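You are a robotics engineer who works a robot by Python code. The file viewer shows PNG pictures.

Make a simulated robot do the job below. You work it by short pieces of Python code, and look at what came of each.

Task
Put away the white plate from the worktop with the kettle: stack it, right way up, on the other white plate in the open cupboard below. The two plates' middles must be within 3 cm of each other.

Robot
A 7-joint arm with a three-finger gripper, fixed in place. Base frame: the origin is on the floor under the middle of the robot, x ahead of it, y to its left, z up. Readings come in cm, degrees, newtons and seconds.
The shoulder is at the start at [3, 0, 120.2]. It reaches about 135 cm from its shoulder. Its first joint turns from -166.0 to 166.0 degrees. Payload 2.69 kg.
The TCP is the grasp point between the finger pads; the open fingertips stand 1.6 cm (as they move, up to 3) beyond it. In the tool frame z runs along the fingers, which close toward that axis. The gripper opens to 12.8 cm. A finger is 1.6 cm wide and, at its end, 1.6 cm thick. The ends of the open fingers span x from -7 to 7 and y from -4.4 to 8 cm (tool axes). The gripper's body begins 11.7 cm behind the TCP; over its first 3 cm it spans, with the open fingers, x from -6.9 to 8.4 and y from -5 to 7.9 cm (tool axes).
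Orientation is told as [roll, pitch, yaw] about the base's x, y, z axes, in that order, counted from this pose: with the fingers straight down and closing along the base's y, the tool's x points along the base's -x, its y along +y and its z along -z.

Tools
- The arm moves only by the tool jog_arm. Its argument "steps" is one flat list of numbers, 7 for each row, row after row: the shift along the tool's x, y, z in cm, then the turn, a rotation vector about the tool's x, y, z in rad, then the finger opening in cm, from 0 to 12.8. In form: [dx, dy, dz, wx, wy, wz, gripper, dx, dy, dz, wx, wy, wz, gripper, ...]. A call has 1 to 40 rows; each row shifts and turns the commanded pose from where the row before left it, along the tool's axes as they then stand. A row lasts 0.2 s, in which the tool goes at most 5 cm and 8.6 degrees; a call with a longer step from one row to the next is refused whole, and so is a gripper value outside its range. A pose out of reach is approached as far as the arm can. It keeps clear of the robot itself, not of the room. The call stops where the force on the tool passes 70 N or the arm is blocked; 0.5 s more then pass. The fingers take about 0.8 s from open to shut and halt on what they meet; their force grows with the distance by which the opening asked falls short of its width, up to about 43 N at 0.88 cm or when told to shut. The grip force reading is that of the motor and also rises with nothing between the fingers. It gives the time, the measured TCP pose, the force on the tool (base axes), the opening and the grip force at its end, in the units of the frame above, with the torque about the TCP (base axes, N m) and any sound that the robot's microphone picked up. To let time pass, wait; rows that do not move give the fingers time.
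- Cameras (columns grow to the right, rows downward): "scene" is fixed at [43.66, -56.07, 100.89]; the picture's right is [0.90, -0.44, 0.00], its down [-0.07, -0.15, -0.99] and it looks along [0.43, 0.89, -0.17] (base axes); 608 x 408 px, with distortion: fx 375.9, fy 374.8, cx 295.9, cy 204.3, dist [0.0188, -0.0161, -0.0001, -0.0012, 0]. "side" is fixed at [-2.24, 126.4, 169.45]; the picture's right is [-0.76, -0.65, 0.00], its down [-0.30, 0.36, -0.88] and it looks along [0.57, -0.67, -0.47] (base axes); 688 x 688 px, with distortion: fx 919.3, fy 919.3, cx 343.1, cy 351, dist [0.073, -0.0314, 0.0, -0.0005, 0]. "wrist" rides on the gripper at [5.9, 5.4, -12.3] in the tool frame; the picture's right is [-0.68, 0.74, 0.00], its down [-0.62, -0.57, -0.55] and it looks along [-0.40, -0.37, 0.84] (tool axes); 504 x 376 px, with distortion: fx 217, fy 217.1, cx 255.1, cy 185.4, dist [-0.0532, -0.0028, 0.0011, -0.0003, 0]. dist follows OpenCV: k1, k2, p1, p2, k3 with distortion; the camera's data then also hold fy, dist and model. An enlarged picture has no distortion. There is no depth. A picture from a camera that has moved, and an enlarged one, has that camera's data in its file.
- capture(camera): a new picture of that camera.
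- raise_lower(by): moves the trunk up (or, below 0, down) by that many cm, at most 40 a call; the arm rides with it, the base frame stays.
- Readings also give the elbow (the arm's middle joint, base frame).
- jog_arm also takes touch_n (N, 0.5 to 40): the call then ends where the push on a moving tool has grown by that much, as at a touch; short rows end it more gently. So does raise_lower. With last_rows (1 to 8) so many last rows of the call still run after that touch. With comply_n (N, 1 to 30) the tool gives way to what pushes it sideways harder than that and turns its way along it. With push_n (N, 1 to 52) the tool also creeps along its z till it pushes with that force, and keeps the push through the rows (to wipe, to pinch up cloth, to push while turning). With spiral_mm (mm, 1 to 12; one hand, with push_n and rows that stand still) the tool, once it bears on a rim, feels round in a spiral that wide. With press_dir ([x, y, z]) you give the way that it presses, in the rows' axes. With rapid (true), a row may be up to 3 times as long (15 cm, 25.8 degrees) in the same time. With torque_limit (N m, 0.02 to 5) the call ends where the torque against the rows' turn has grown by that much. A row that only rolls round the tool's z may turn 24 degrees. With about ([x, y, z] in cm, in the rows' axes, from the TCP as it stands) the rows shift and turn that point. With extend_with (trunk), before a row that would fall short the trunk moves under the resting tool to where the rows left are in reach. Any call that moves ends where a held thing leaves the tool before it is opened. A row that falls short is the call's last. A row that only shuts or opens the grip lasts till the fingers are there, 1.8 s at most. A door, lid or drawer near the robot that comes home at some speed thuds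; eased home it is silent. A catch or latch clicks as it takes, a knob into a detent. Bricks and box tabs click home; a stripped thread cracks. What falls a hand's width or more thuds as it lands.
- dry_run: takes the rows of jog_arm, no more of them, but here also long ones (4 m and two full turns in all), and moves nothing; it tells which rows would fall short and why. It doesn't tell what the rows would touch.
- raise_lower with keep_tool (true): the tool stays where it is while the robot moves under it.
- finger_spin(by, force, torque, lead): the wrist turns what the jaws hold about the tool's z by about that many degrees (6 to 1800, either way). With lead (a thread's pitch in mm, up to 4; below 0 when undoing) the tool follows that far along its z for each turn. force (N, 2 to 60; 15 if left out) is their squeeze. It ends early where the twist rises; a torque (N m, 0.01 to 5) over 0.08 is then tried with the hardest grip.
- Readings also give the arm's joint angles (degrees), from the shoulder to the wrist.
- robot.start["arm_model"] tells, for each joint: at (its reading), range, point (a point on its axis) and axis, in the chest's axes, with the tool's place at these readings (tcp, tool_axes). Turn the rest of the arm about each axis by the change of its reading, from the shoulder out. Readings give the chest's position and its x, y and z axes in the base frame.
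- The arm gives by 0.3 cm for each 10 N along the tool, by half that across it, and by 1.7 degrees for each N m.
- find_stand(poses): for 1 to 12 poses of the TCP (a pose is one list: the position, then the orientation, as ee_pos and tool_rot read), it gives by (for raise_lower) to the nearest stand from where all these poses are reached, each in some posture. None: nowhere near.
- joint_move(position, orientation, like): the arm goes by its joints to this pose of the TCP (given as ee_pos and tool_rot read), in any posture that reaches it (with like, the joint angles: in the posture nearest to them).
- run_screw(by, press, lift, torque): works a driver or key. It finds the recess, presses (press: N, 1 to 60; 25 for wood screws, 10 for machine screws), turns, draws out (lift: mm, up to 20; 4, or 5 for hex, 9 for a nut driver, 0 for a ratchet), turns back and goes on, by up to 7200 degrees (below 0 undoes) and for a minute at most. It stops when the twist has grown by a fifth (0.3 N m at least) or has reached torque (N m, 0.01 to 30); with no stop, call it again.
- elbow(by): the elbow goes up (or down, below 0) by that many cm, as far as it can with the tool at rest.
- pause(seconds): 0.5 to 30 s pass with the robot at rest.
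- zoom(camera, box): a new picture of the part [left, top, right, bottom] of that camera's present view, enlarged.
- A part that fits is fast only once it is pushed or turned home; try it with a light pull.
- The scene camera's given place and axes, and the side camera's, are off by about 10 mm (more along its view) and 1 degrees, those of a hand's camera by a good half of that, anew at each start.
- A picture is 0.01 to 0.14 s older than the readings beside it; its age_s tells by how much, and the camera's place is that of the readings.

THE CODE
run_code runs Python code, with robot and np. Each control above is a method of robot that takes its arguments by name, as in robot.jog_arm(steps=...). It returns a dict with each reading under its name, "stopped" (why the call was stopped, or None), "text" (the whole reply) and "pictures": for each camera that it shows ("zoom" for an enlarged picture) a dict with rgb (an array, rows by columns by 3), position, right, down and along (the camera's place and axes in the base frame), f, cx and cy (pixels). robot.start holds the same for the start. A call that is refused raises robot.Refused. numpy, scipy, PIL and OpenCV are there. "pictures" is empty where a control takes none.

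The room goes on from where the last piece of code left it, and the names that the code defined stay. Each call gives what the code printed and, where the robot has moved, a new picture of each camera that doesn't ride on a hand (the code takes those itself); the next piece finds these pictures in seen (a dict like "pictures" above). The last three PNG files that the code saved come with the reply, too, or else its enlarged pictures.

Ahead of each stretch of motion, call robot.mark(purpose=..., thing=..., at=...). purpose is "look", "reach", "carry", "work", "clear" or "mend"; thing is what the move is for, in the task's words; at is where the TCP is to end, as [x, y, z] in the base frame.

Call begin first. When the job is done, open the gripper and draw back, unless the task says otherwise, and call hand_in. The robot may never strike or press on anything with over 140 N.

Request:
begin()

```text
The code runs in /workdir/runs/start0.
t: 0.0
ee_pos: [65.67, 23.62, 114.81]
tool_rot: [0.0, 0.0, 0.0]
ft_force: [1.2, -0.2, 0.0]
ft_torque: [-0.02, 0.03, 0.0]
opening: 12.79
finger_force: 0.0
joint angles: [-20.6, 13.6, 14.1, 98.6, 0.0, 53.7, 20.6]
elbow: [24.77, 8.27, 169.23]
trunk travel left (down, up): [-14.9, 20.1]
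chest position: [0.05, -0.04, 120.2]
chest axes: [[1.0, 0.0, -0.0001], [0.0, 1.0, -0.0001], [0.0001, 0.0001, 1.0]]
at 0 s; pictures: scene, side
```

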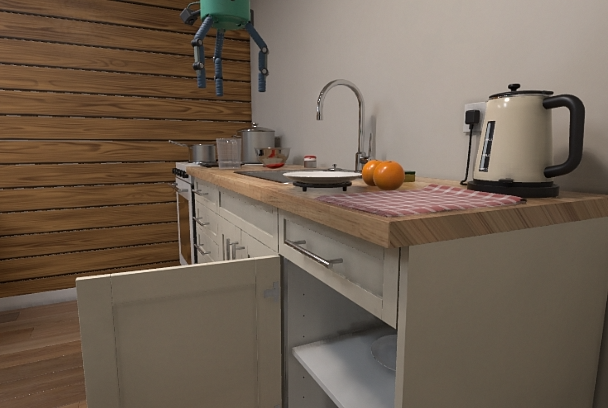

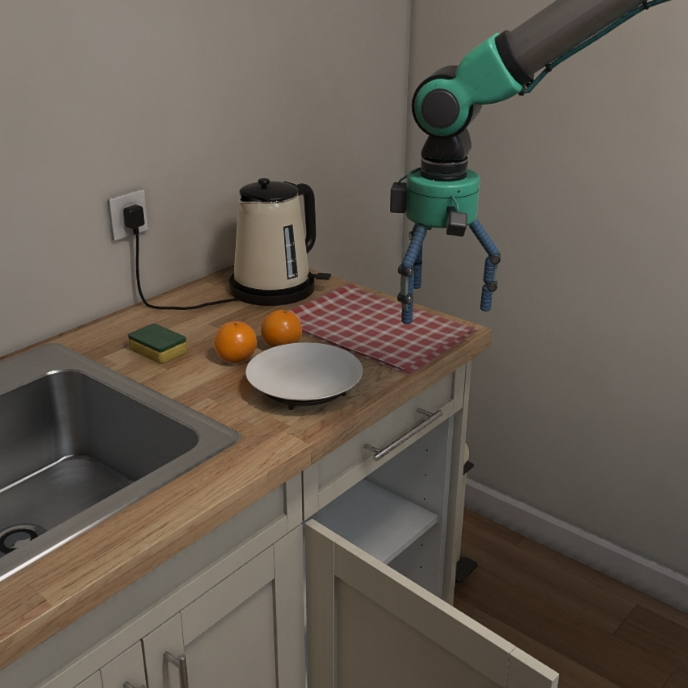

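```python
from PIL import Image
import cv2
print(robot.start.keys())
print(robot.start["arm_model"])
for k,v in robot.start['pictures'].items():
    print(k,{a:b for a,b in v.items() if a!='rgb'})
r=robot.capture(camera='wrist')
w0=r['pictures']['wrist']
print({a:b for a,b in w0.items() if a!='rgb'})
Image.fromarray(w0['rgb']).resize((1008,752),Image.LANCZOS).save('w0.png')
z1=robot.zoom(camera='scene',box=[270,150,410,220])['pictures']['zoom']
Image.fromarray(z1['rgb']).save('z1.png')
z2=robot.zoom(camera='side',box=[230,320,380,430])['pictures']['zoom']
Image.fromarray(z2['rgb']).save('z2.png')
for z in (z1,z2): print(z['rgb'].shape,{a:b for a,b in z.items() if a!='rgb'})
```

```text
dict_keys(['stopped', 'text', 't', 'ee_pos', 'tool_rot', 'ft_force', 'ft_torque', 'opening', 'finger_force', 'joint angles', 'elbow', 'trunk travel left (down, up)', 'chest position', 'chest axes', 'pictures', 'arm_model'])
{'at': [-20.64, 13.63, 14.07, 98.6, -0.01, 53.7, 20.64], 'range': [[-164.0, 164.0], [-84.0, 118.0], [-26.0, 95.0], [2.0, 147.0], [-164.0, 164.0], [-115.0, 115.0], [-172.0, 172.0]], 'point': [[2.99, -0.01, -17.77], [2.99, -0.01, 0.03], [9.07, 2.28, 26.81], [24.78, 8.2, 49.12], [39.55, 13.76, 43.11], [65.65, 23.59, 22.63], [65.65, 23.59, 15.63]], 'axis': [[0.0001, 0.0001, -1.0], [-0.3525, 0.9358, 0.0], [-0.3525, 0.9358, 0.0], [-0.3525, 0.9358, 0.0], [0.7543, 0.2841, -0.5919], [-0.3525, 0.9358, 0.0], [0.0001, 0.0, -1.0]], 'slides': [False, False, False, False, False, False, False], 'tcp': [65.65, 23.59, -5.37], 'tool_axes': [[-1.0, -0.0001, -0.0001], [-0.0001, 1.0, 0.0], [0.0001, 0.0, -1.0]]}
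scene {'position': array([ 43.66, -56.07, 100.89]), 'right': array([ 0.8999, -0.4361,  0.    ]), 'down': array([-0.0728, -0.1502, -0.986 ]), 'along': array([ 0.43  ,  0.8873, -0.1669]), 'f': 375.9, 'cx': 295.9, 'cy': 204.3, 'fy': 374.8, 'dist': array([ 0.0188, -0.0161, -0.0001, -0.0012,  0.    ]), 'model': 'radial', 'age_s': 0.048}
wrist {'position': array([ 59.79,  29.08, 127.12]), 'right': array([6.758e-01, 7.370e-01, 1.000e-04]), 'down': array([ 0.6168, -0.5657,  0.5472]), 'along': array([ 0.4034, -0.3698, -0.837 ]), 'f': 217.0, 'cx': 255.1, 'cy': 185.4, 'fy': 217.1, 'dist': array([-0.0532, -0.0028,  0.0011, -0.0003,  0.    ]), 'model': 'radial', 'age_s': 0.026}
side {'position': array([ -2.24, 126.4 , 169.45]), 'right': array([-0.762 , -0.6476,  0.    ]), 'down': array([-0.3033,  0.3569, -0.8835]), 'along': array([ 0.5722, -0.6732, -0.4684]), 'f': 919.3, 'cx': 343.1, 'cy': 351.0, 'fy': 919.3, 'dist': array([ 0.073 , -0.0314,  0.    , -0.0005,  0.    ]), 'model': 'radial', 'age_s': 0.047}
{'position': array([ 59.79,  29.08, 127.12]), 'right': array([6.758e-01, 7.370e-01, 1.000e-04]), 'down': array([ 0.6168, -0.5657,  0.5472]), 'along': array([ 0.4034, -0.3698, -0.837 ]), 'f': 217.0, 'cx': 255.1, 'cy': 185.4, 'fy': 217.1, 'dist': array([-0.0532, -0.0028,  0.0011, -0.0003,  0.    ]), 'model': 'radial', 'age_s': 0.026}
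(410, 608, 3) {'position': array([ 43.66, -56.07, 100.89]), 'right': array([ 0.8999, -0.4361,  0.    ]), 'down': array([-0.0728, -0.1502, -0.986 ]), 'along': array([ 0.43  ,  0.8873, -0.1669]), 'f': 1632.5, 'cx': 112.5, 'cy': 288.8, 'age_s': 0.048}
(688, 688, 3) {'position': array([ -2.24, 126.4 , 169.45]), 'right': array([-0.762 , -0.6476,  0.    ]), 'down': array([-0.3033,  0.3569, -0.8835]), 'along': array([ 0.5722, -0.6732, -0.4684]), 'f': 4221.4, 'cx': 518.5, 'cy': 233.8, 'age_s': 0.047}
at 0 s; pictures: w0.png, z1.png, z2.png
```

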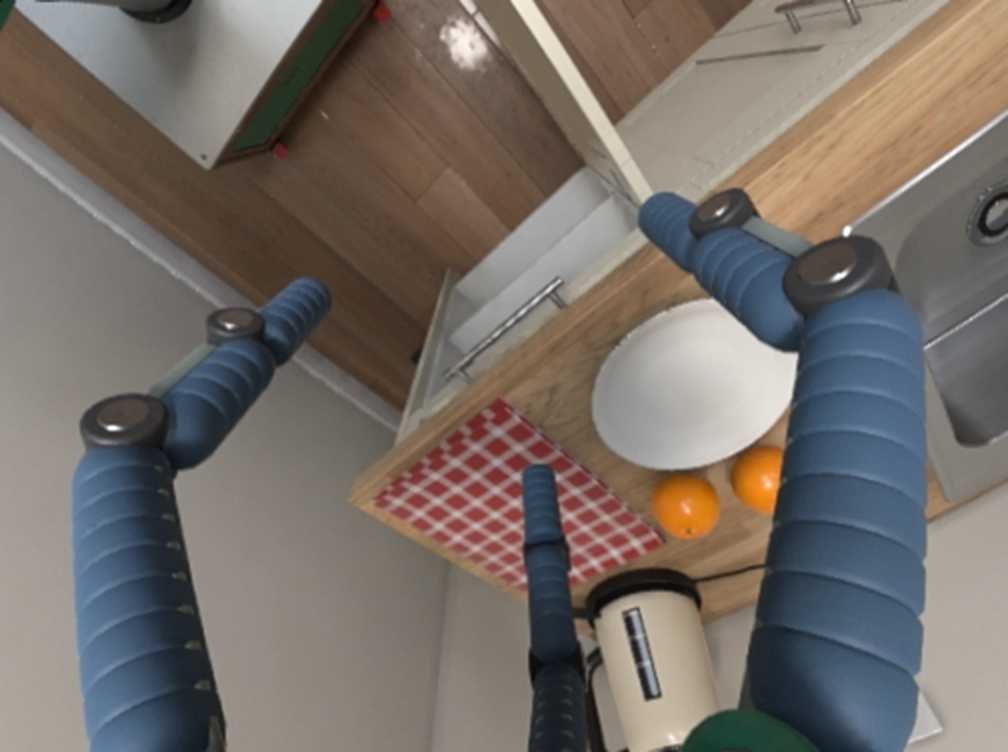

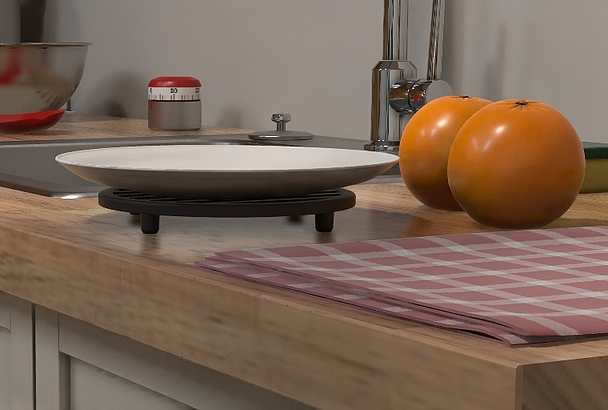

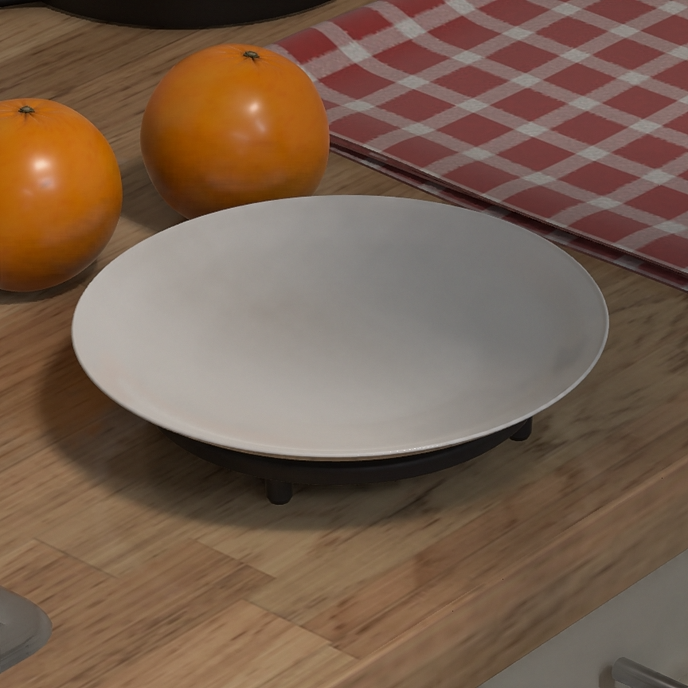

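```python
z3=robot.zoom(camera='scene',box=[260,270,440,408])['pictures']['zoom']
Image.fromarray(z3['rgb']).resize((1216,int(z3['rgb'].shape[0]*2)),Image.LANCZOS).save('z3.png')
z4=robot.zoom(camera='side',box=[280,380,520,620])['pictures']['zoom']
Image.fromarray(z4['rgb']).save('z4.png')
z5=robot.zoom(camera='side',box=[360,150,540,330])['pictures']['zoom']
Image.fromarray(z5['rgb']).save('z5.png')
for z in (z3,z4,z5): print(z['rgb'].shape,{a:b for a,b in z.items() if a!='rgb'})
```

```text
(410, 608, 3) {'position': array([ 43.66, -56.07, 100.89]), 'right': array([ 0.8999, -0.4361,  0.    ]), 'down': array([-0.0728, -0.1502, -0.986 ]), 'along': array([ 0.43  ,  0.8873, -0.1669]), 'f': 1117.6, 'cx': 143.3, 'cy': -195.7, 'age_s': 0.048}
(688, 688, 3) {'position': array([ -2.24, 126.4 , 169.45]), 'right': array([-0.762 , -0.6476,  0.    ]), 'down': array([-0.3033,  0.3569, -0.8835]), 'along': array([ 0.5722, -0.6732, -0.4684]), 'f': 2640.2, 'cx': 181.1, 'cy': -81.6, 'age_s': 0.047}
(688, 688, 3) {'position': array([ -2.24, 126.4 , 169.45]), 'right': array([-0.762 , -0.6476,  0.    ]), 'down': array([-0.3033,  0.3569, -0.8835]), 'along': array([ 0.5722, -0.6732, -0.4684]), 'f': 3524.2, 'cx': -64.6, 'cy': 768.0, 'age_s': 0.047}
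at 0 s; pictures: z3.png, z4.png, z5.png
```

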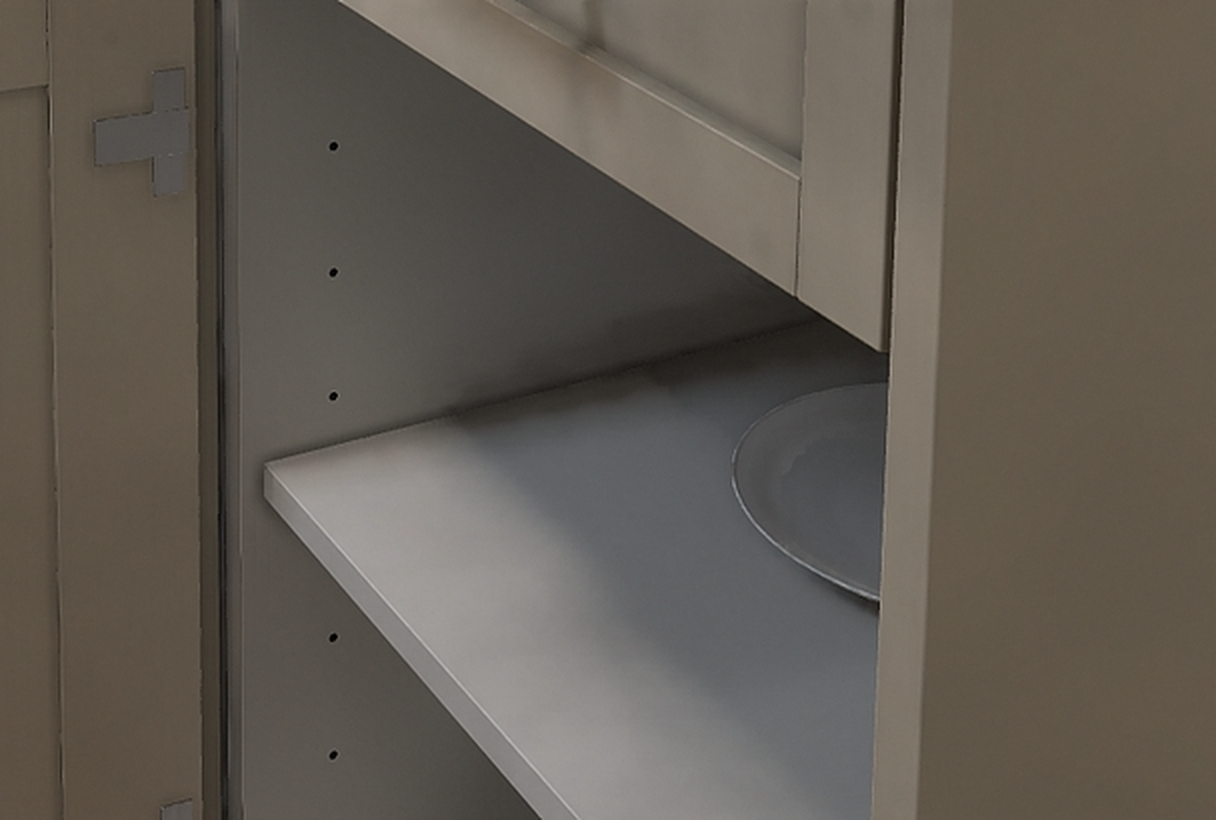

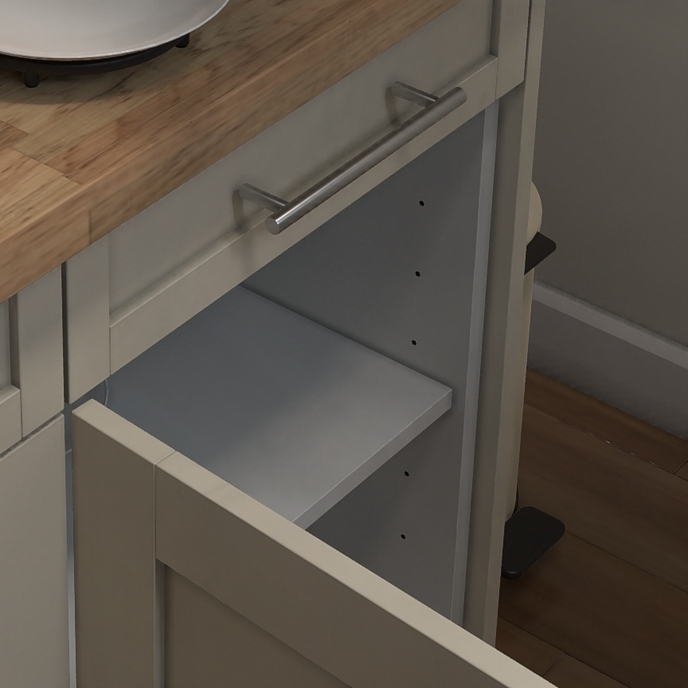

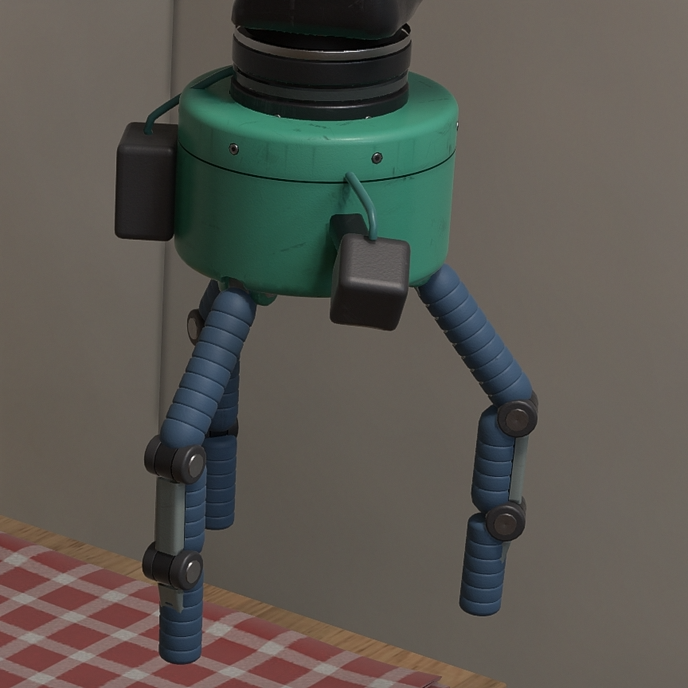

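```python
from scipy.spatial.transform import Rotation as Rot
from scipy.optimize import least_squares
def camR(p): return np.stack([p['right'],p['down'],p['along']],1)
def Kd(p):
    K=np.array([[p['f'],0,p['cx']],[0,p.get('fy',p['f']),p['cy']],[0,0,1.]])
    return K,np.array(p.get('dist',np.zeros(5)),float)
def nrm(p,uv):
    K,d=Kd(p)
    return cv2.undistortPoints(np.array(uv,float).reshape(-1,1,2),K,d).reshape(-1,2)
def ray(p,uv):
    n=nrm(p,uv); v=np.c_[n,np.ones(len(n))]@camR(p).T
    return v/np.linalg.norm(v,axis=1,keepdims=True)
def proj(p,X):
    K,d=Kd(p)
    Xc=(np.array(X,float).reshape(-1,3)-p['position'])@camR(p)
    return cv2.projectPoints(Xc,np.zeros(3),np.zeros(3),K,d)[0].reshape(-1,2)
def onz(p,uv,z):
    v=ray(p,uv); t=(z-p['position'][2])/v[:,2]
    return p['position']+v*t[:,None]
def tri(obs):
    A=np.zeros((3,3));b=np.zeros(3)
    for p,uv in obs:
        v=ray(p,uv)[0];M=np.eye(3)-np.outer(v,v);A+=M;b+=M@p['position']
    X=np.linalg.solve(A,b)
    return X,[np.linalg.norm(np.cross(X-p['position'],ray(p,uv)[0])) for p,uv in obs]
np.set_printoptions(precision=2,suppress=True,linewidth=160)
S0=robot.start['pictures']['scene'];D0=robot.start['pictures']['side']
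z6=robot.zoom(camera='scene',box=[160,0,310,102])['pictures']['zoom']
Image.fromarray(z6['rgb']).resize((1216,820),Image.LANCZOS).save('z6.png')
Image.fromarray(S0['rgb']).resize((1216,816),Image.LANCZOS).save('S0.png')
Image.fromarray(D0['rgb']).resize((1376,1376),Image.LANCZOS).save('D0.png')
print(z6['rgb'].shape)
print('worktop corner',tri([(z1,(522,364)),(D0,(491,329)),(w0,(354/2,482/2))]))
print('plate',tri([(z1,(227,158)),(z2,(340,322)),(w0,(700/2,385/2))]))
print('orange',tri([(z1,(517,164)),(z2,(235,138)),(w0,(686/2,506/2))]))
```

```text
(410, 608, 3)
worktop corner (array([ 78.52, -14.17,  89.25]), [np.float64(0.492599952558218), np.float64(0.9567055814330231), np.float64(1.325117190547209)])
plate (array([91.  , 26.41, 92.67]), [np.float64(0.12482254598897444), np.float64(0.6856238344355848), np.float64(0.6117995569185486)])
orange (array([105.1 ,  17.  ,  92.66]), [np.float64(0.5198533501303771), np.float64(0.556853287964878), np.float64(0.6235296536782239)])
at 0 s; pictures: z6.png, S0.png, D0.png
```

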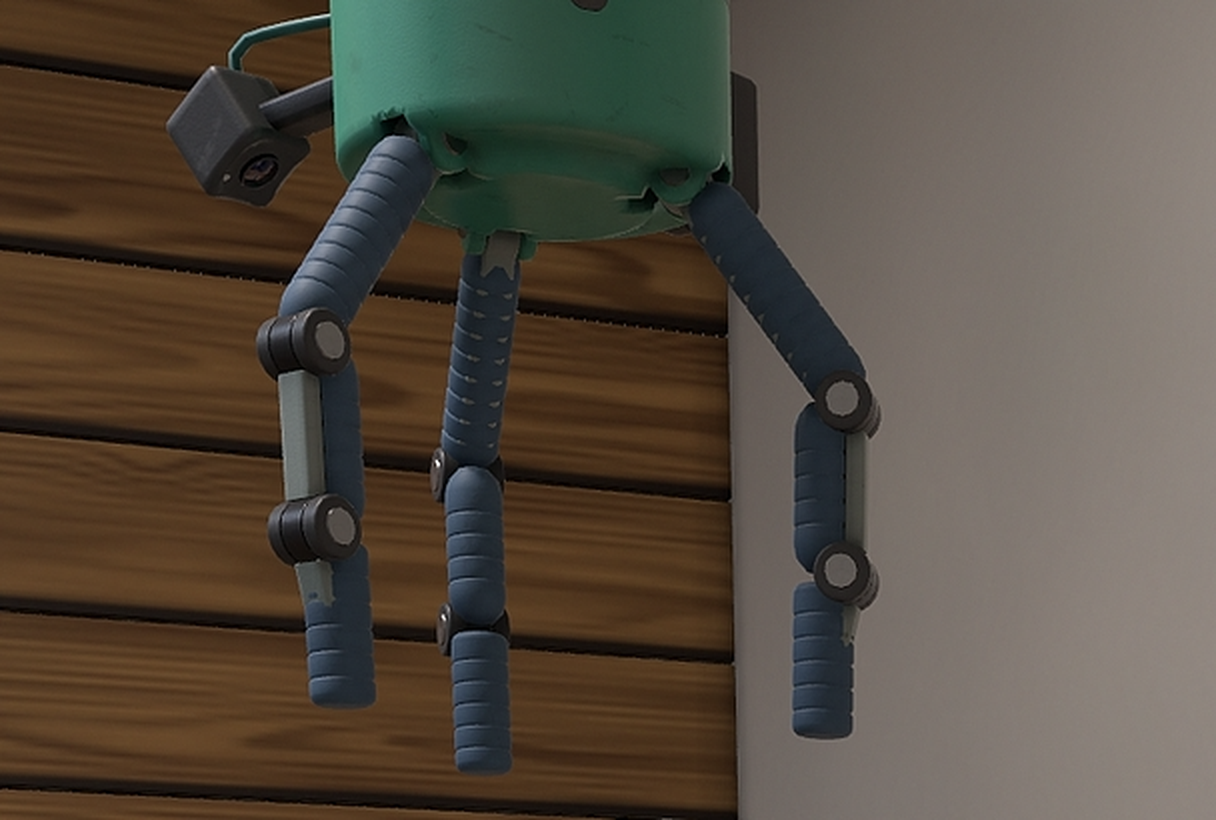

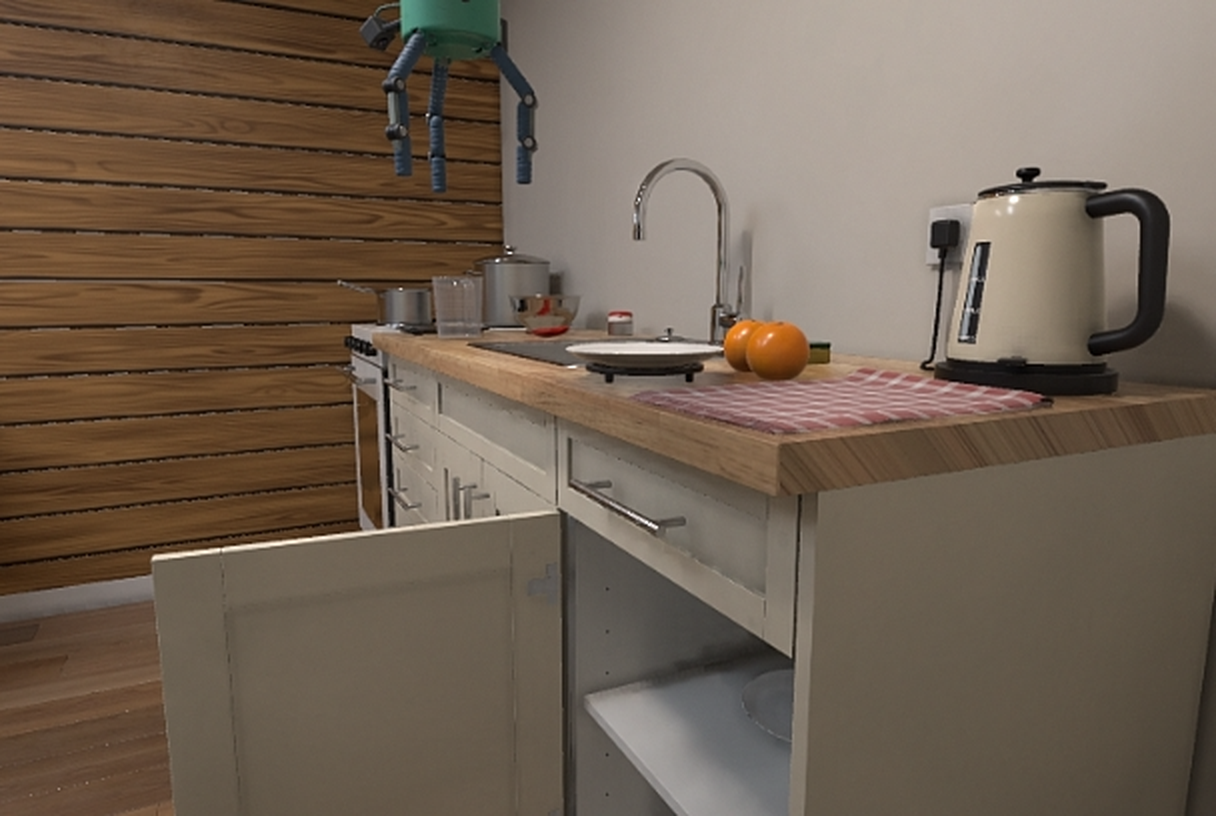

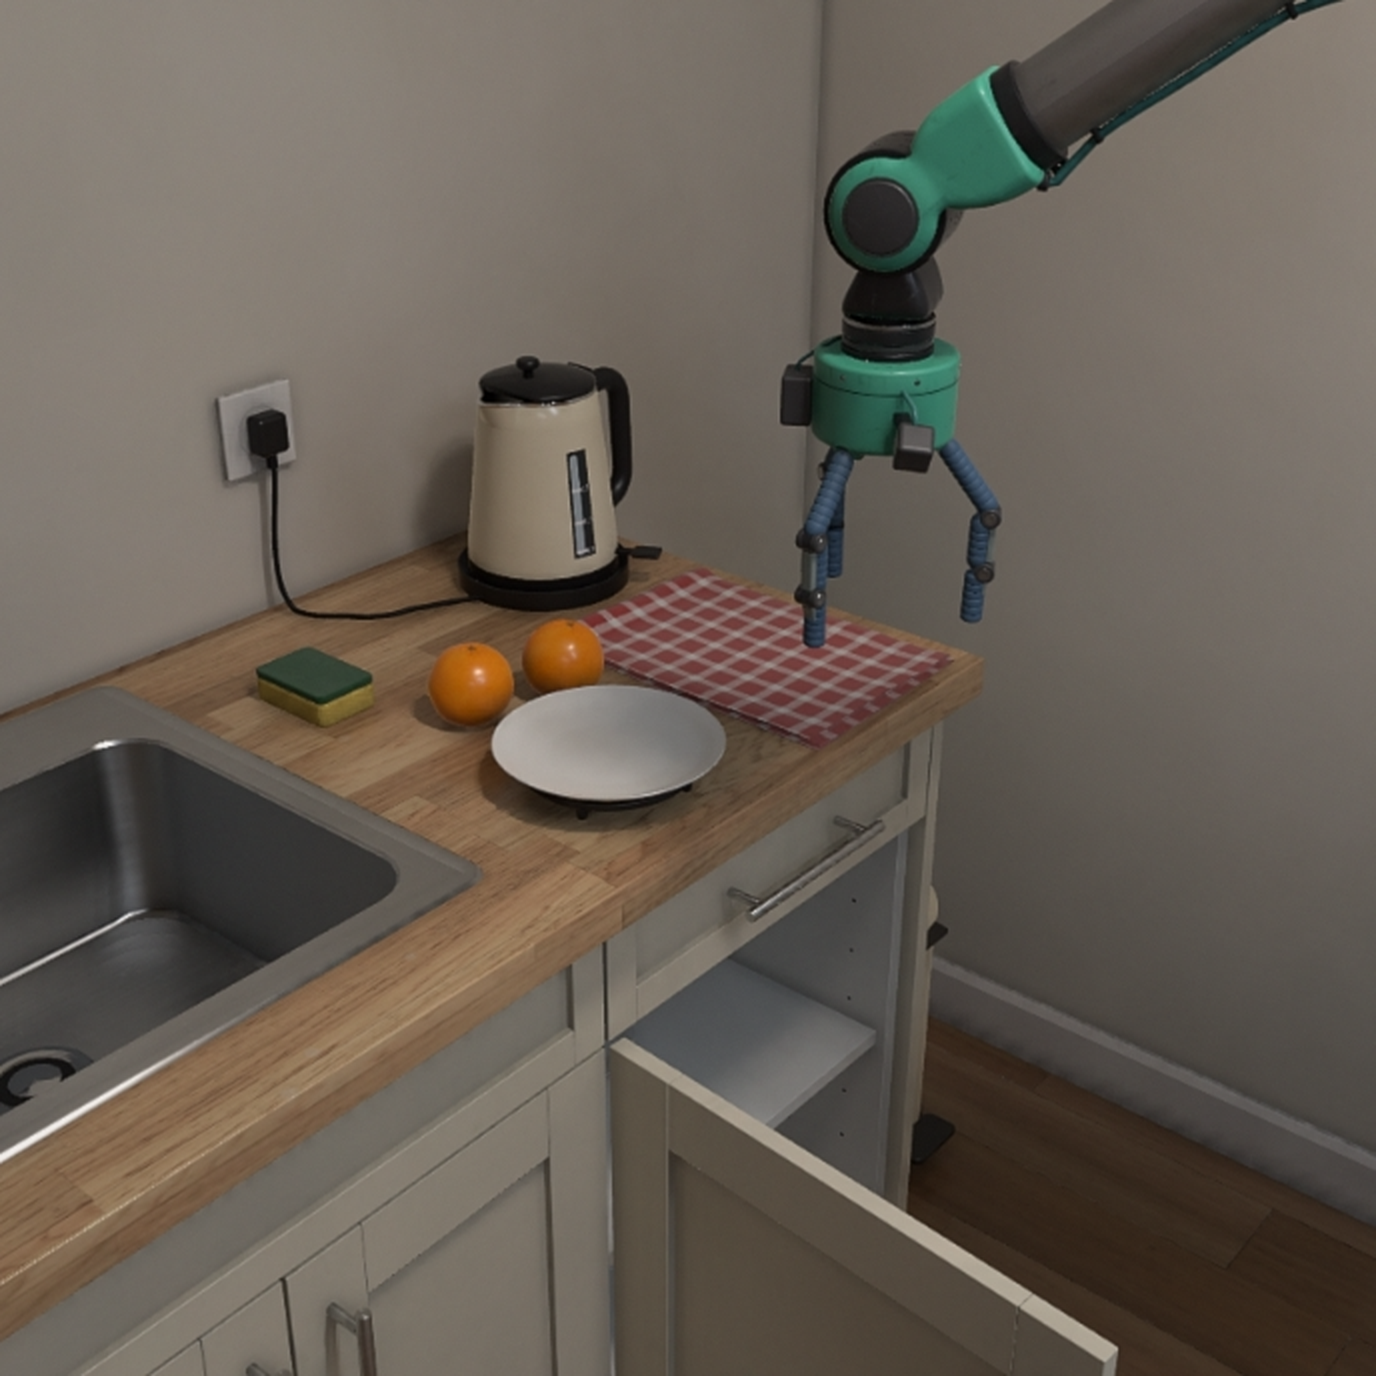

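```python
def zoom(cam,box,name=None,scale=1):
    z=robot.zoom(camera=cam,box=box)['pictures']['zoom']
    if name:
        h,w=z['rgb'].shape[:2]
        Image.fromarray(z['rgb']).resize((int(w*scale),int(h*scale)),Image.LANCZOS).save(name)
    return z
z7=zoom('scene',[265,195,455,335],'z7.png',2)
z8=zoom('wrist',[165,80,365,260],'z8.png',2)
z9=zoom('side',[290,310,510,530],'z9.png',1.5)
print(z8['rgb'].shape)
```

```text
(376, 504, 3)
at 0 s; pictures: z7.png, z8.png, z9.png
```

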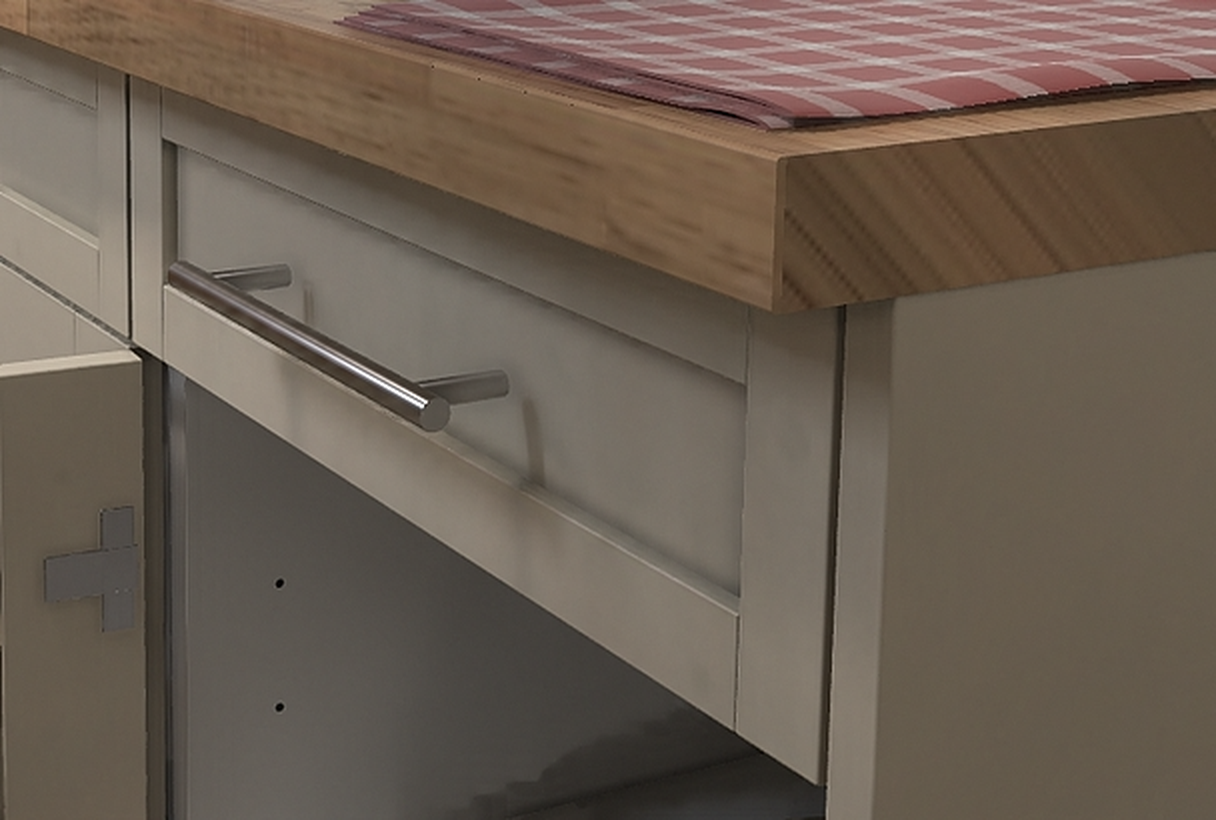

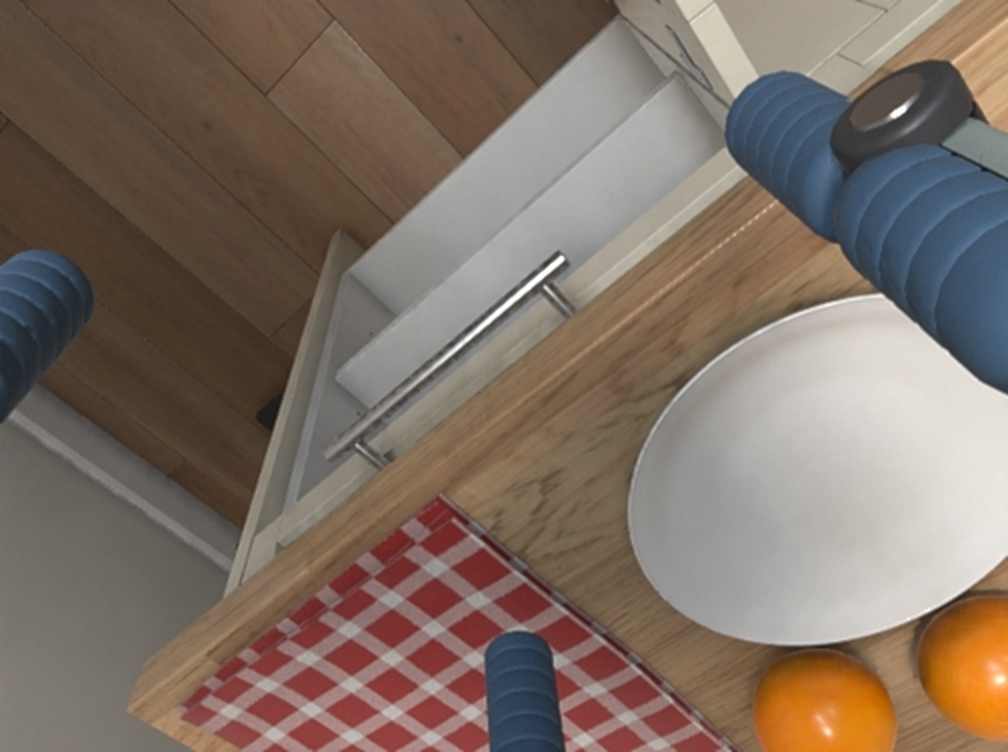

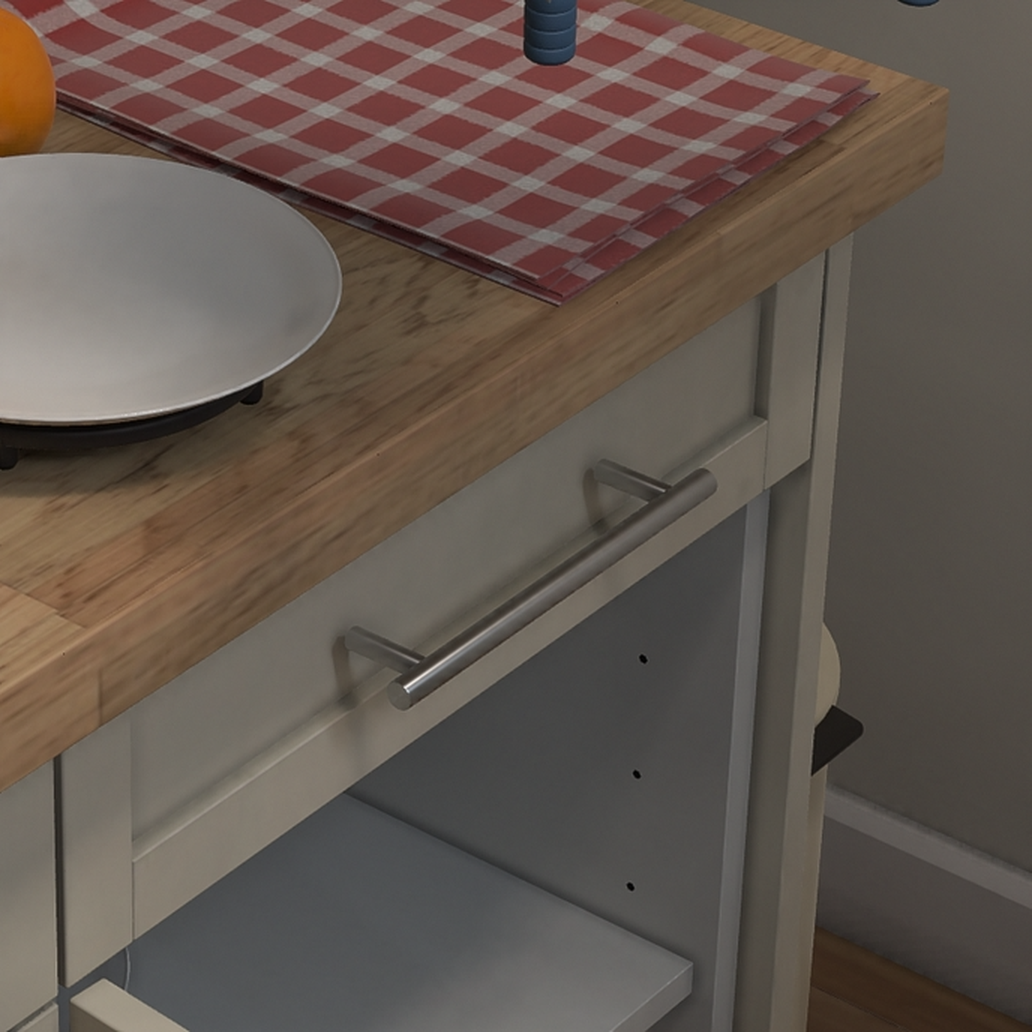

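```python
def sc(uv,s): return ((np.array(uv,float)+0.5)/s-0.5)
S,D,W=0,1,2
pts={
'wt_top':[(S,z7,sc((780,158),2)),(D,z9,sc((947,90),1.5)),(W,z8,sc((128,709),2))],
'wt_bot':[(S,z7,sc((776,313),2)),(D,z9,sc((943,171),1.5)),(W,z8,sc((143,667),2))],
'h_r':[(S,z7,sc((434,415),2)),(D,z9,sc((706,481),1.5)),(W,z8,sc((328,455),2))],
'h_l':[(S,z7,sc((178,274),2)),(D,z9,sc((399,696),1.5)),(W,z8,sc((564,258),2))],
'dr_br':[(S,z7,sc((818,785),2)),(D,z9,sc((809,458),1.5))],
'dr_bl':[(S,z7,sc((133,341),2)),(D,z9,sc((67,987),1.5))],
'dr_in_br':[(S,z7,sc((738,616),2)),(D,z9,sc((767,421),1.5))],
'dr_in_bl':[(S,z7,sc((164,286),2)),(D,z9,sc((133,862),1.5))],
'shelf_l':[(S,z3,sc((266,464),2)),(W,z8,sc((676,76),2))],
'shelf_r':[(D,z9,sc((692,964),1.5)),(W,z8,sc((335,378),2))],
'cloth':[(S,z7,sc((332,23),2)),(D,z9,sc((558,305),1.5)),(W,z8,sc((442,493),2))],
'or1':[(S,z1,(517,164)),(D,z2,(235,137)),(W,w0,sc((686,506),2))],
'or1top':[(S,z1,(521,102)),(D,z2,(251,55)),(W,w0,sc((689,531),2))],
'or2top':[(S,z1,(465,97)),(D,z2,(26,109))],
'knob':[(S,S0,sc((1027,173),2)),(D,D0,sc((527,362),2))],
'door_out':[(S,S0,sc((152,556),2)),(D,D0,sc((1105,1358),2))],
'plug':[(S,S0,sc((945,234),2)),(D,D0,sc((268,433),2))],
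}
T0=np.array(robot.start['ee_pos'])
known=[(T0+[0,7.2,-1.6],[(S,z6,sc((484,770),2)),(D,z5,(180,656))]),
(T0+[-6.235,-3.6,-1.6],[(S,z6,sc((342,704),2)),(D,z5,(480,608))]),
(T0+[6.235,-3.6,-1.6],[(S,z6,sc((823,735),2)),(D,z5,(216,523))]),
(T0+[0,0,28.0],[])]
def corr(p,c):
    q=dict(p);R=Rot.from_rotvec(c[3:]).as_matrix()
    q['position']=p['position']+c[:3]
    for k in('right','down','along'): q[k]=R@p[k]
    return q
names=list(pts)
X0=np.array([tri([(p,uv) for _,p,uv in pts[n]])[0] for n in names])
rimD=[(72,328),(608,322),(340,195),(330,459),(100,266),(200,215),(480,213),(570,256),(580,383),(500,429),(200,441),(110,397)]
rimW=[sc(u,2) for u in [(628,510),(650,432),(700,372),(780,318),(870,294),(660,594),(720,633),(800,645),(900,626),(980,580)]]
rimS=[(55,158),(399,158),(227,169),(227,144)]
def circ_res(p,uvs,c,r,n=(0,0,1)):
    n=np.array(n,float);n/=np.linalg.norm(n);a=np.cross([0,1,0],n);a/=np.linalg.norm(a);b=np.cross(n,a)
    th=np.linspace(0,2*np.pi,721)
    P=proj(p,c+r*(np.outer(np.cos(th),a)+np.outer(np.sin(th),b)))
    out=[]
    for uv in uvs:
        uv=np.array(uv,float);A=P[:-1];B=P[1:];d=B-A
        t=np.clip(((uv-A)*d).sum(1)/(d*d).sum(1),0,1);Q=A+d*t[:,None]
        e=np.linalg.norm(Q-uv,axis=1);i=e.argmin()
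        out.append(e[i]*np.sign(d[i,0]*(uv-A[i])[1]-d[i,1]*(uv-A[i])[0]))
    return np.array(out)
def res(x):
    C=x[:18].reshape(3,6);pl=x[18:22];X=x[22:].reshape(-1,3);r=[]
    for i,(sp,sa) in enumerate([(0.8,0.012),(0.8,0.012),(0.4,0.007)]):
        r+=list(C[i,:3]/sp)+list(C[i,3:]/sa)
    sig={S:0.0009,D:0.0006,W:0.002}
    for n,Xi in zip(names,X):
        for c,p,uv in pts[n]:
            r+=list((proj(corr(p,C[c]),Xi)[0]-uv)/p['f']/sig[c]/(3 if n in('plug',) else 1))
    for Xi,obs in known:
        for c,p,uv in obs: r+=list((proj(corr(p,C[c]),Xi)[0]-uv)/p['f']/0.0012)
    g=dict(zip(names,X))
    for a,b in [('h_r','h_l'),('dr_br','dr_bl'),('dr_in_br','dr_in_bl'),('shelf_l','shelf_r')]:
        r.append((g[a][2]-g[b][2])/0.05)
    r.append((g['cloth'][2]-g['wt_top'][2]-0.1)/0.15)
    r.append((g['door_out'][2]-g['dr_bl'][2]+0.3)/0.2)
    r+=list((g['wt_top'][:2]-g['wt_bot'][:2])/0.05)
    r+=list(circ_res(corr(z2,C[D]),rimD,pl[:3],pl[3])/z2['f']/0.0006)
    r+=list(circ_res(corr(z8,C[W]),rimW,pl[:3],pl[3])/z8['f']/0.003)
    r+=list(circ_res(corr(z1,C[S]),rimS,pl[:3],pl[3])/z1['f']/0.001)
    return np.array(r)
x0=np.r_[np.zeros(18),91,26.4,92.7,9.8,X0.ravel()]
sol=least_squares(res,x0,loss='soft_l1')
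CC=sol.x[:18].reshape(3,6);print(CC[:,:3],np.degrees(CC[:,3:]));print('plate',sol.x[18:22])
G=dict(zip(names,sol.x[22:].reshape(-1,3)))
for n in G: print(n,G[n])
print(res(sol.x))
cov=np.linalg.inv(sol.jac.T@sol.jac);print(np.sqrt(np.diag(cov))[18:22])
```

```text
[[-0.43 -0.1   1.18]
 [-0.45 -0.28  0.65]
 [-0.1   0.3   0.53]] [[ 0.71 -0.1   0.33]
 [-0.33  0.13 -0.17]
 [ 0.67 -0.56 -0.23]]
plate [89.74 26.27 95.    9.91]
wt_top [ 77.87 -14.45  91.19]
wt_bot [ 77.87 -14.49  87.35]
h_r [77.86  1.82 79.89]
h_l [77.81 21.57 79.89]
dr_br [ 81.79 -12.22  72.95]
dr_bl [81.66 35.6  72.95]
dr_in_br [81.79 -8.61 76.43]
dr_in_bl [81.68 31.99 76.43]
shelf_l [84.76 33.66 45.26]
shelf_r [ 84.8  -10.3   45.26]
cloth [79.02 10.9  91.29]
or1 [103.65  17.3   94.63]
or1top [103.21  16.64  98.11]
or2top [106.48  25.87  98.06]
knob [123.49   0.8  114.76]
door_out [33.64 38.53 72.74]
plug [137.23  22.42 110.01]
[-0.54 -0.12  1.47  1.03 -0.15  0.48 -0.56 -0.35  0.81 -0.48  0.18 -0.24 -0.25  0.74  1.32  1.67 -1.4  -0.58  0.13  0.56  0.37 -0.19 -0.92  1.42 -0.1  -0.55
 -0.69  0.31  0.46 -1.58 -0.1   0.    0.18  0.08  0.23  0.32  0.34  0.    0.1  -0.14 -0.02 -0.55 -0.01  0.05 -0.05 -0.   -0.21 -0.03 -0.09 -0.32  0.01  0.05
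 -0.03  0.08 -0.32  0.22 -0.2  -0.49 -0.21  0.13  0.21  0.3   0.09 -0.15  0.16 -0.15  0.35 -0.46  0.02  0.64 -0.2  -0.19  0.02 -0.03 -0.33 -0.63 -0.33 -0.62
 -0.23  0.5   0.16 -0.11  0.21  0.51  0.05 -0.1   0.01  0.12  0.09 -0.39 -0.09  0.72  0.56 -0.05  0.52  0.29 -0.03  0.08  0.01 -0.1  -0.16 -0.08 -0.29  0.4
 -0.43 -0.23  0.26  0.56  0.65 -0.59 -0.18  0.1  -0.03  0.04  0.08  0.03  0.    0.46  0.13  0.88 -1.16 -0.49  0.12  0.92  0.71  0.32 -0.16 -0.3   0.33  0.09
  0.44 -0.39 -0.05  0.11 -0.25  0.47  0.   -0.02  0.13 -0.02  0.18 -0.49 -0.46  0.43 -0.64  0.09]
[0.17 0.19 0.15 0.06]
at 0 s; pictures: none, as the robot has not moved
```

```python
PL=sol.x[18:21].copy();PR=sol.x[21]
za=zoom('scene',[278,160,366,200],'za.png',2)
zb=zoom('scene',[350,325,420,380],'zb.png',2)
zc=zoom('side',[295,495,345,545],'zc.png',1)
rim2=[sc(u,2) for u in [(732,470),(742,438),(770,412),(820,391),(880,383),(740,503),(765,536),(810,568),(870,598)]]
for fix in (None,):
    s=least_squares(lambda x:np.r_[circ_res(corr(z3,CC[S]),rim2,x[:3],PR),circ_res(corr(z9,CC[D]),[sc((129,965),1.5),sc((126,948),1.5),sc((127,985),1.5)],x[:3],PR)],[105,12,47.5])
    print(s.x,s.fun)
    s=least_squares(lambda x:np.r_[circ_res(corr(z3,CC[S]),rim2,x[:3],x[3]),circ_res(corr(z9,CC[D]),[sc((129,965),1.5),sc((126,948),1.5),sc((127,985),1.5)],x[:3],x[3])],[105,12,47.5,10])
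    print(s.x,s.fun)
print(za['f'],np.linalg.norm(PL-corr(za,CC[S])['position']))
```

```text
[110.42  15.11  47.04] [-0.16 -0.16 -0.12  0.34  0.17  0.1   0.18 -0.52  0.35  0.24 -0.51  0.36]
[110.47  15.11  47.03   9.94] [-0.11 -0.13 -0.14  0.27  0.06  0.13  0.17 -0.58  0.24  0.24 -0.52  0.39]
2597.3 94.91696905522274
at 0 s; pictures: za.png, zb.png, zc.png
```

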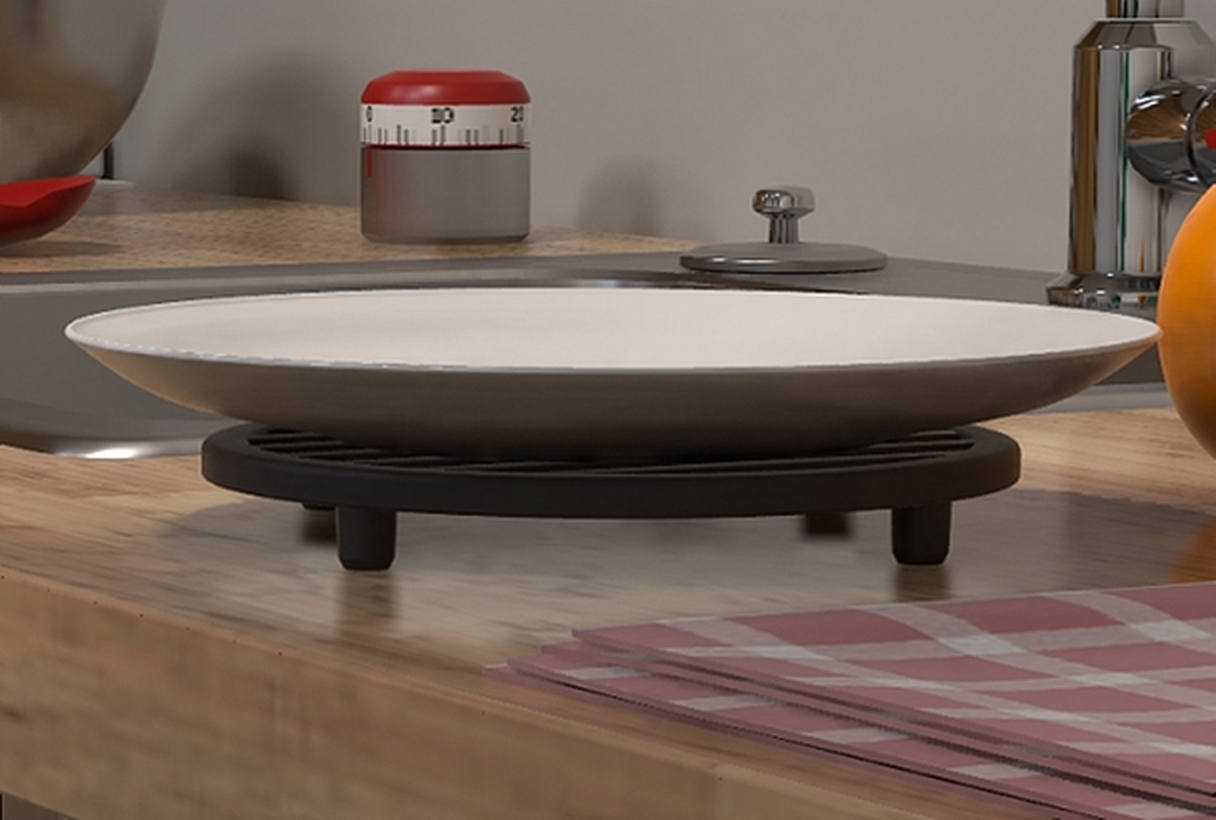

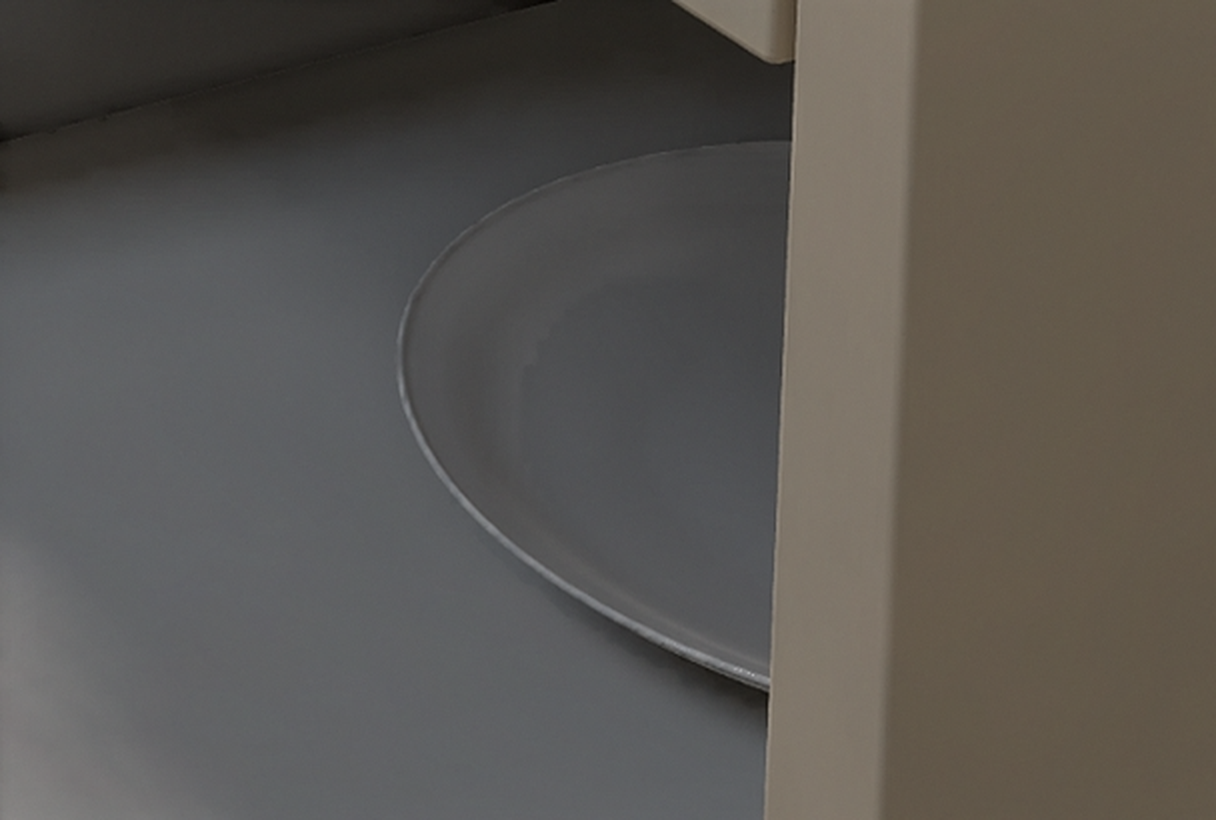

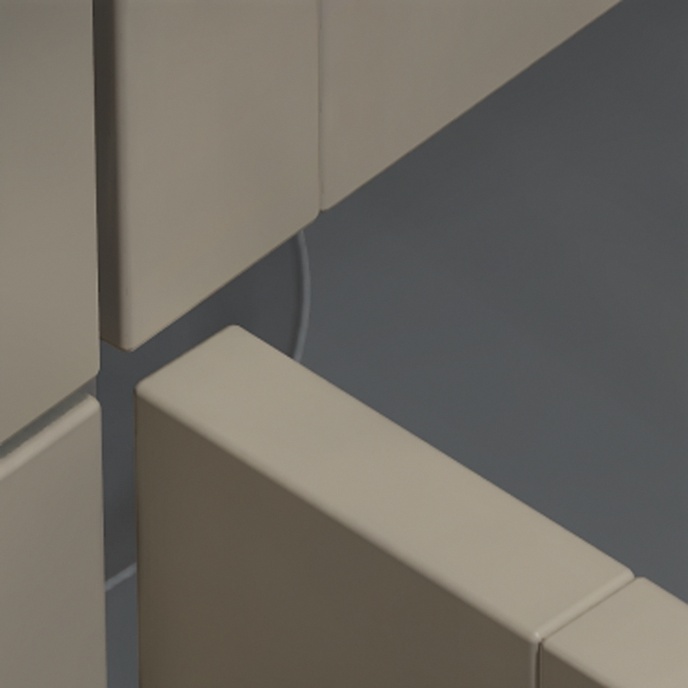

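```python
P2=np.array([110.42,15.11,47.05])
R0=np.diag([-1.,1,-1])
def Rof(rot): return Rot.from_euler('xyz',rot,degrees=True).as_matrix()@R0
def rotof(R): return Rot.from_matrix(R@R0).as_euler('xyz',degrees=True)
def Rz(a): return Rot.from_euler('z',a,degrees=True).as_matrix()
def Ry(a): return Rot.from_euler('y',a,degrees=True).as_matrix()
def Rt(psi,tilt,spin=-90): return Rz(psi)@Ry(-(90-tilt))@Rz(spin)@R0
def cyl(rho,psi,z): return np.array([3.04+rho*np.cos(np.radians(psi)),-0.04+rho*np.sin(np.radians(psi)),z])
def tocyl(p): return np.hypot(p[0]-3.04,p[1]+0.04),np.degrees(np.arctan2(p[1]+0.04,p[0]-3.04)),p[2]
def rows(p,R,way):
    out=[]
    for q,Q,g in way:
        out.append(list(R.T@(q-p))+list(Rot.from_matrix(R.T@Q).as_rotvec())+[g]);p,R=q,Q
    return np.array(out)
def flat(r): return [float(v) for v in np.ravel(r)]
def chk(r): print('rows',len(r),'max cm',np.linalg.norm(r[:,:3],axis=1).max().round(2),'max deg',np.degrees(np.linalg.norm(r[:,3:6],axis=1).max()).round(2))
def pose(r): return np.array(r['ee_pos'],float),Rof(r['tool_rot'])
def ease(t): return t*t*(3-2*t)
def bez(P,t):
    P=[np.array(a,float) for a in P]
    while len(P)>1: P=[a*(1-t)+b*t for a,b in zip(P[:-1],P[1:])]
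    return P[0]
last=robot.start
rho1,psi1,_=tocyl(PL);rho2,psi2,_=tocyl(P2)
TILT=23
Rg=Rt(psi1,TILT)
rim=cyl(rho1-PR,psi1,PL[2])
Pg=rim-Rg@np.array([0,0.45,-0.1])
Ppre=Pg-5.5*Rg[:,2]
print(psi1,psi2,Pg,Ppre,rotof(Rg))
p0,Rs=pose(last);c0=tocyl(p0)
way=[]
N=20
for i in range(1,N+1):
    s=ease(i/N)
    c=bez([c0,tocyl(Ppre-8*Rg[:,2]),tocyl(Ppre)],s)
    way.append((cyl(*c),Rt(c[1],90+(TILT-90)*s,-c0[1]+(-90+c0[1])*s),max(3.8,12.8-9*i/15)))
r1=rows(p0,Rs,way);chk(r1)
print(robot.dry_run(steps=flat(r1))['text'])
w2=way[1::2]+[(Pg,Rg,3.8),(Pg+[0,0,4],Rg,0)]
for c in [(68,15,99),(56,12,97),(52,10,88),(51,psi2,78),(52,psi2,68),(57,psi2,60),(68,psi2,55),(85,psi2,53),(rho2-PR-1,psi2,52)]:
    w2.append((cyl(*c),Rt(c[1],TILT),0))
w2.append((cyl(rho2-PR-1,psi2,48.5),Rt(psi2,30),0))
print(robot.dry_run(steps=flat(rows(p0,Rs,w2)))['text'])
wc=corr(w0,CC[W])
print('base feet',onz(wc,[sc((280,150),2),sc((382,13),2)],0))
for z in (10,20,30):print('platform corner',onz(wc,[sc((208,170),2),sc((325,0),2)],z))
```

```text
16.8809648927817 8.030725311163375 [80.18 23.37 94.55] [75.33 21.9  96.69] [ 67.    -0.   -73.12]
rows 20 max cm 1.7 max deg 7.4
every row is in reach
every row is in reach
base feet [[ 27.72 -22.61  -0.  ]
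 [ 27.65  20.53   0.  ]]
platform corner [[ 19.54 -35.88  10.  ]
 [ 19.95  14.27  10.  ]]
platform corner [[ 22.95 -30.33  20.  ]
 [ 23.32  15.56  20.  ]]
platform corner [[ 26.37 -24.79  30.  ]
 [ 26.7   16.84  30.  ]]
at 0 s; pictures: scene, side
```

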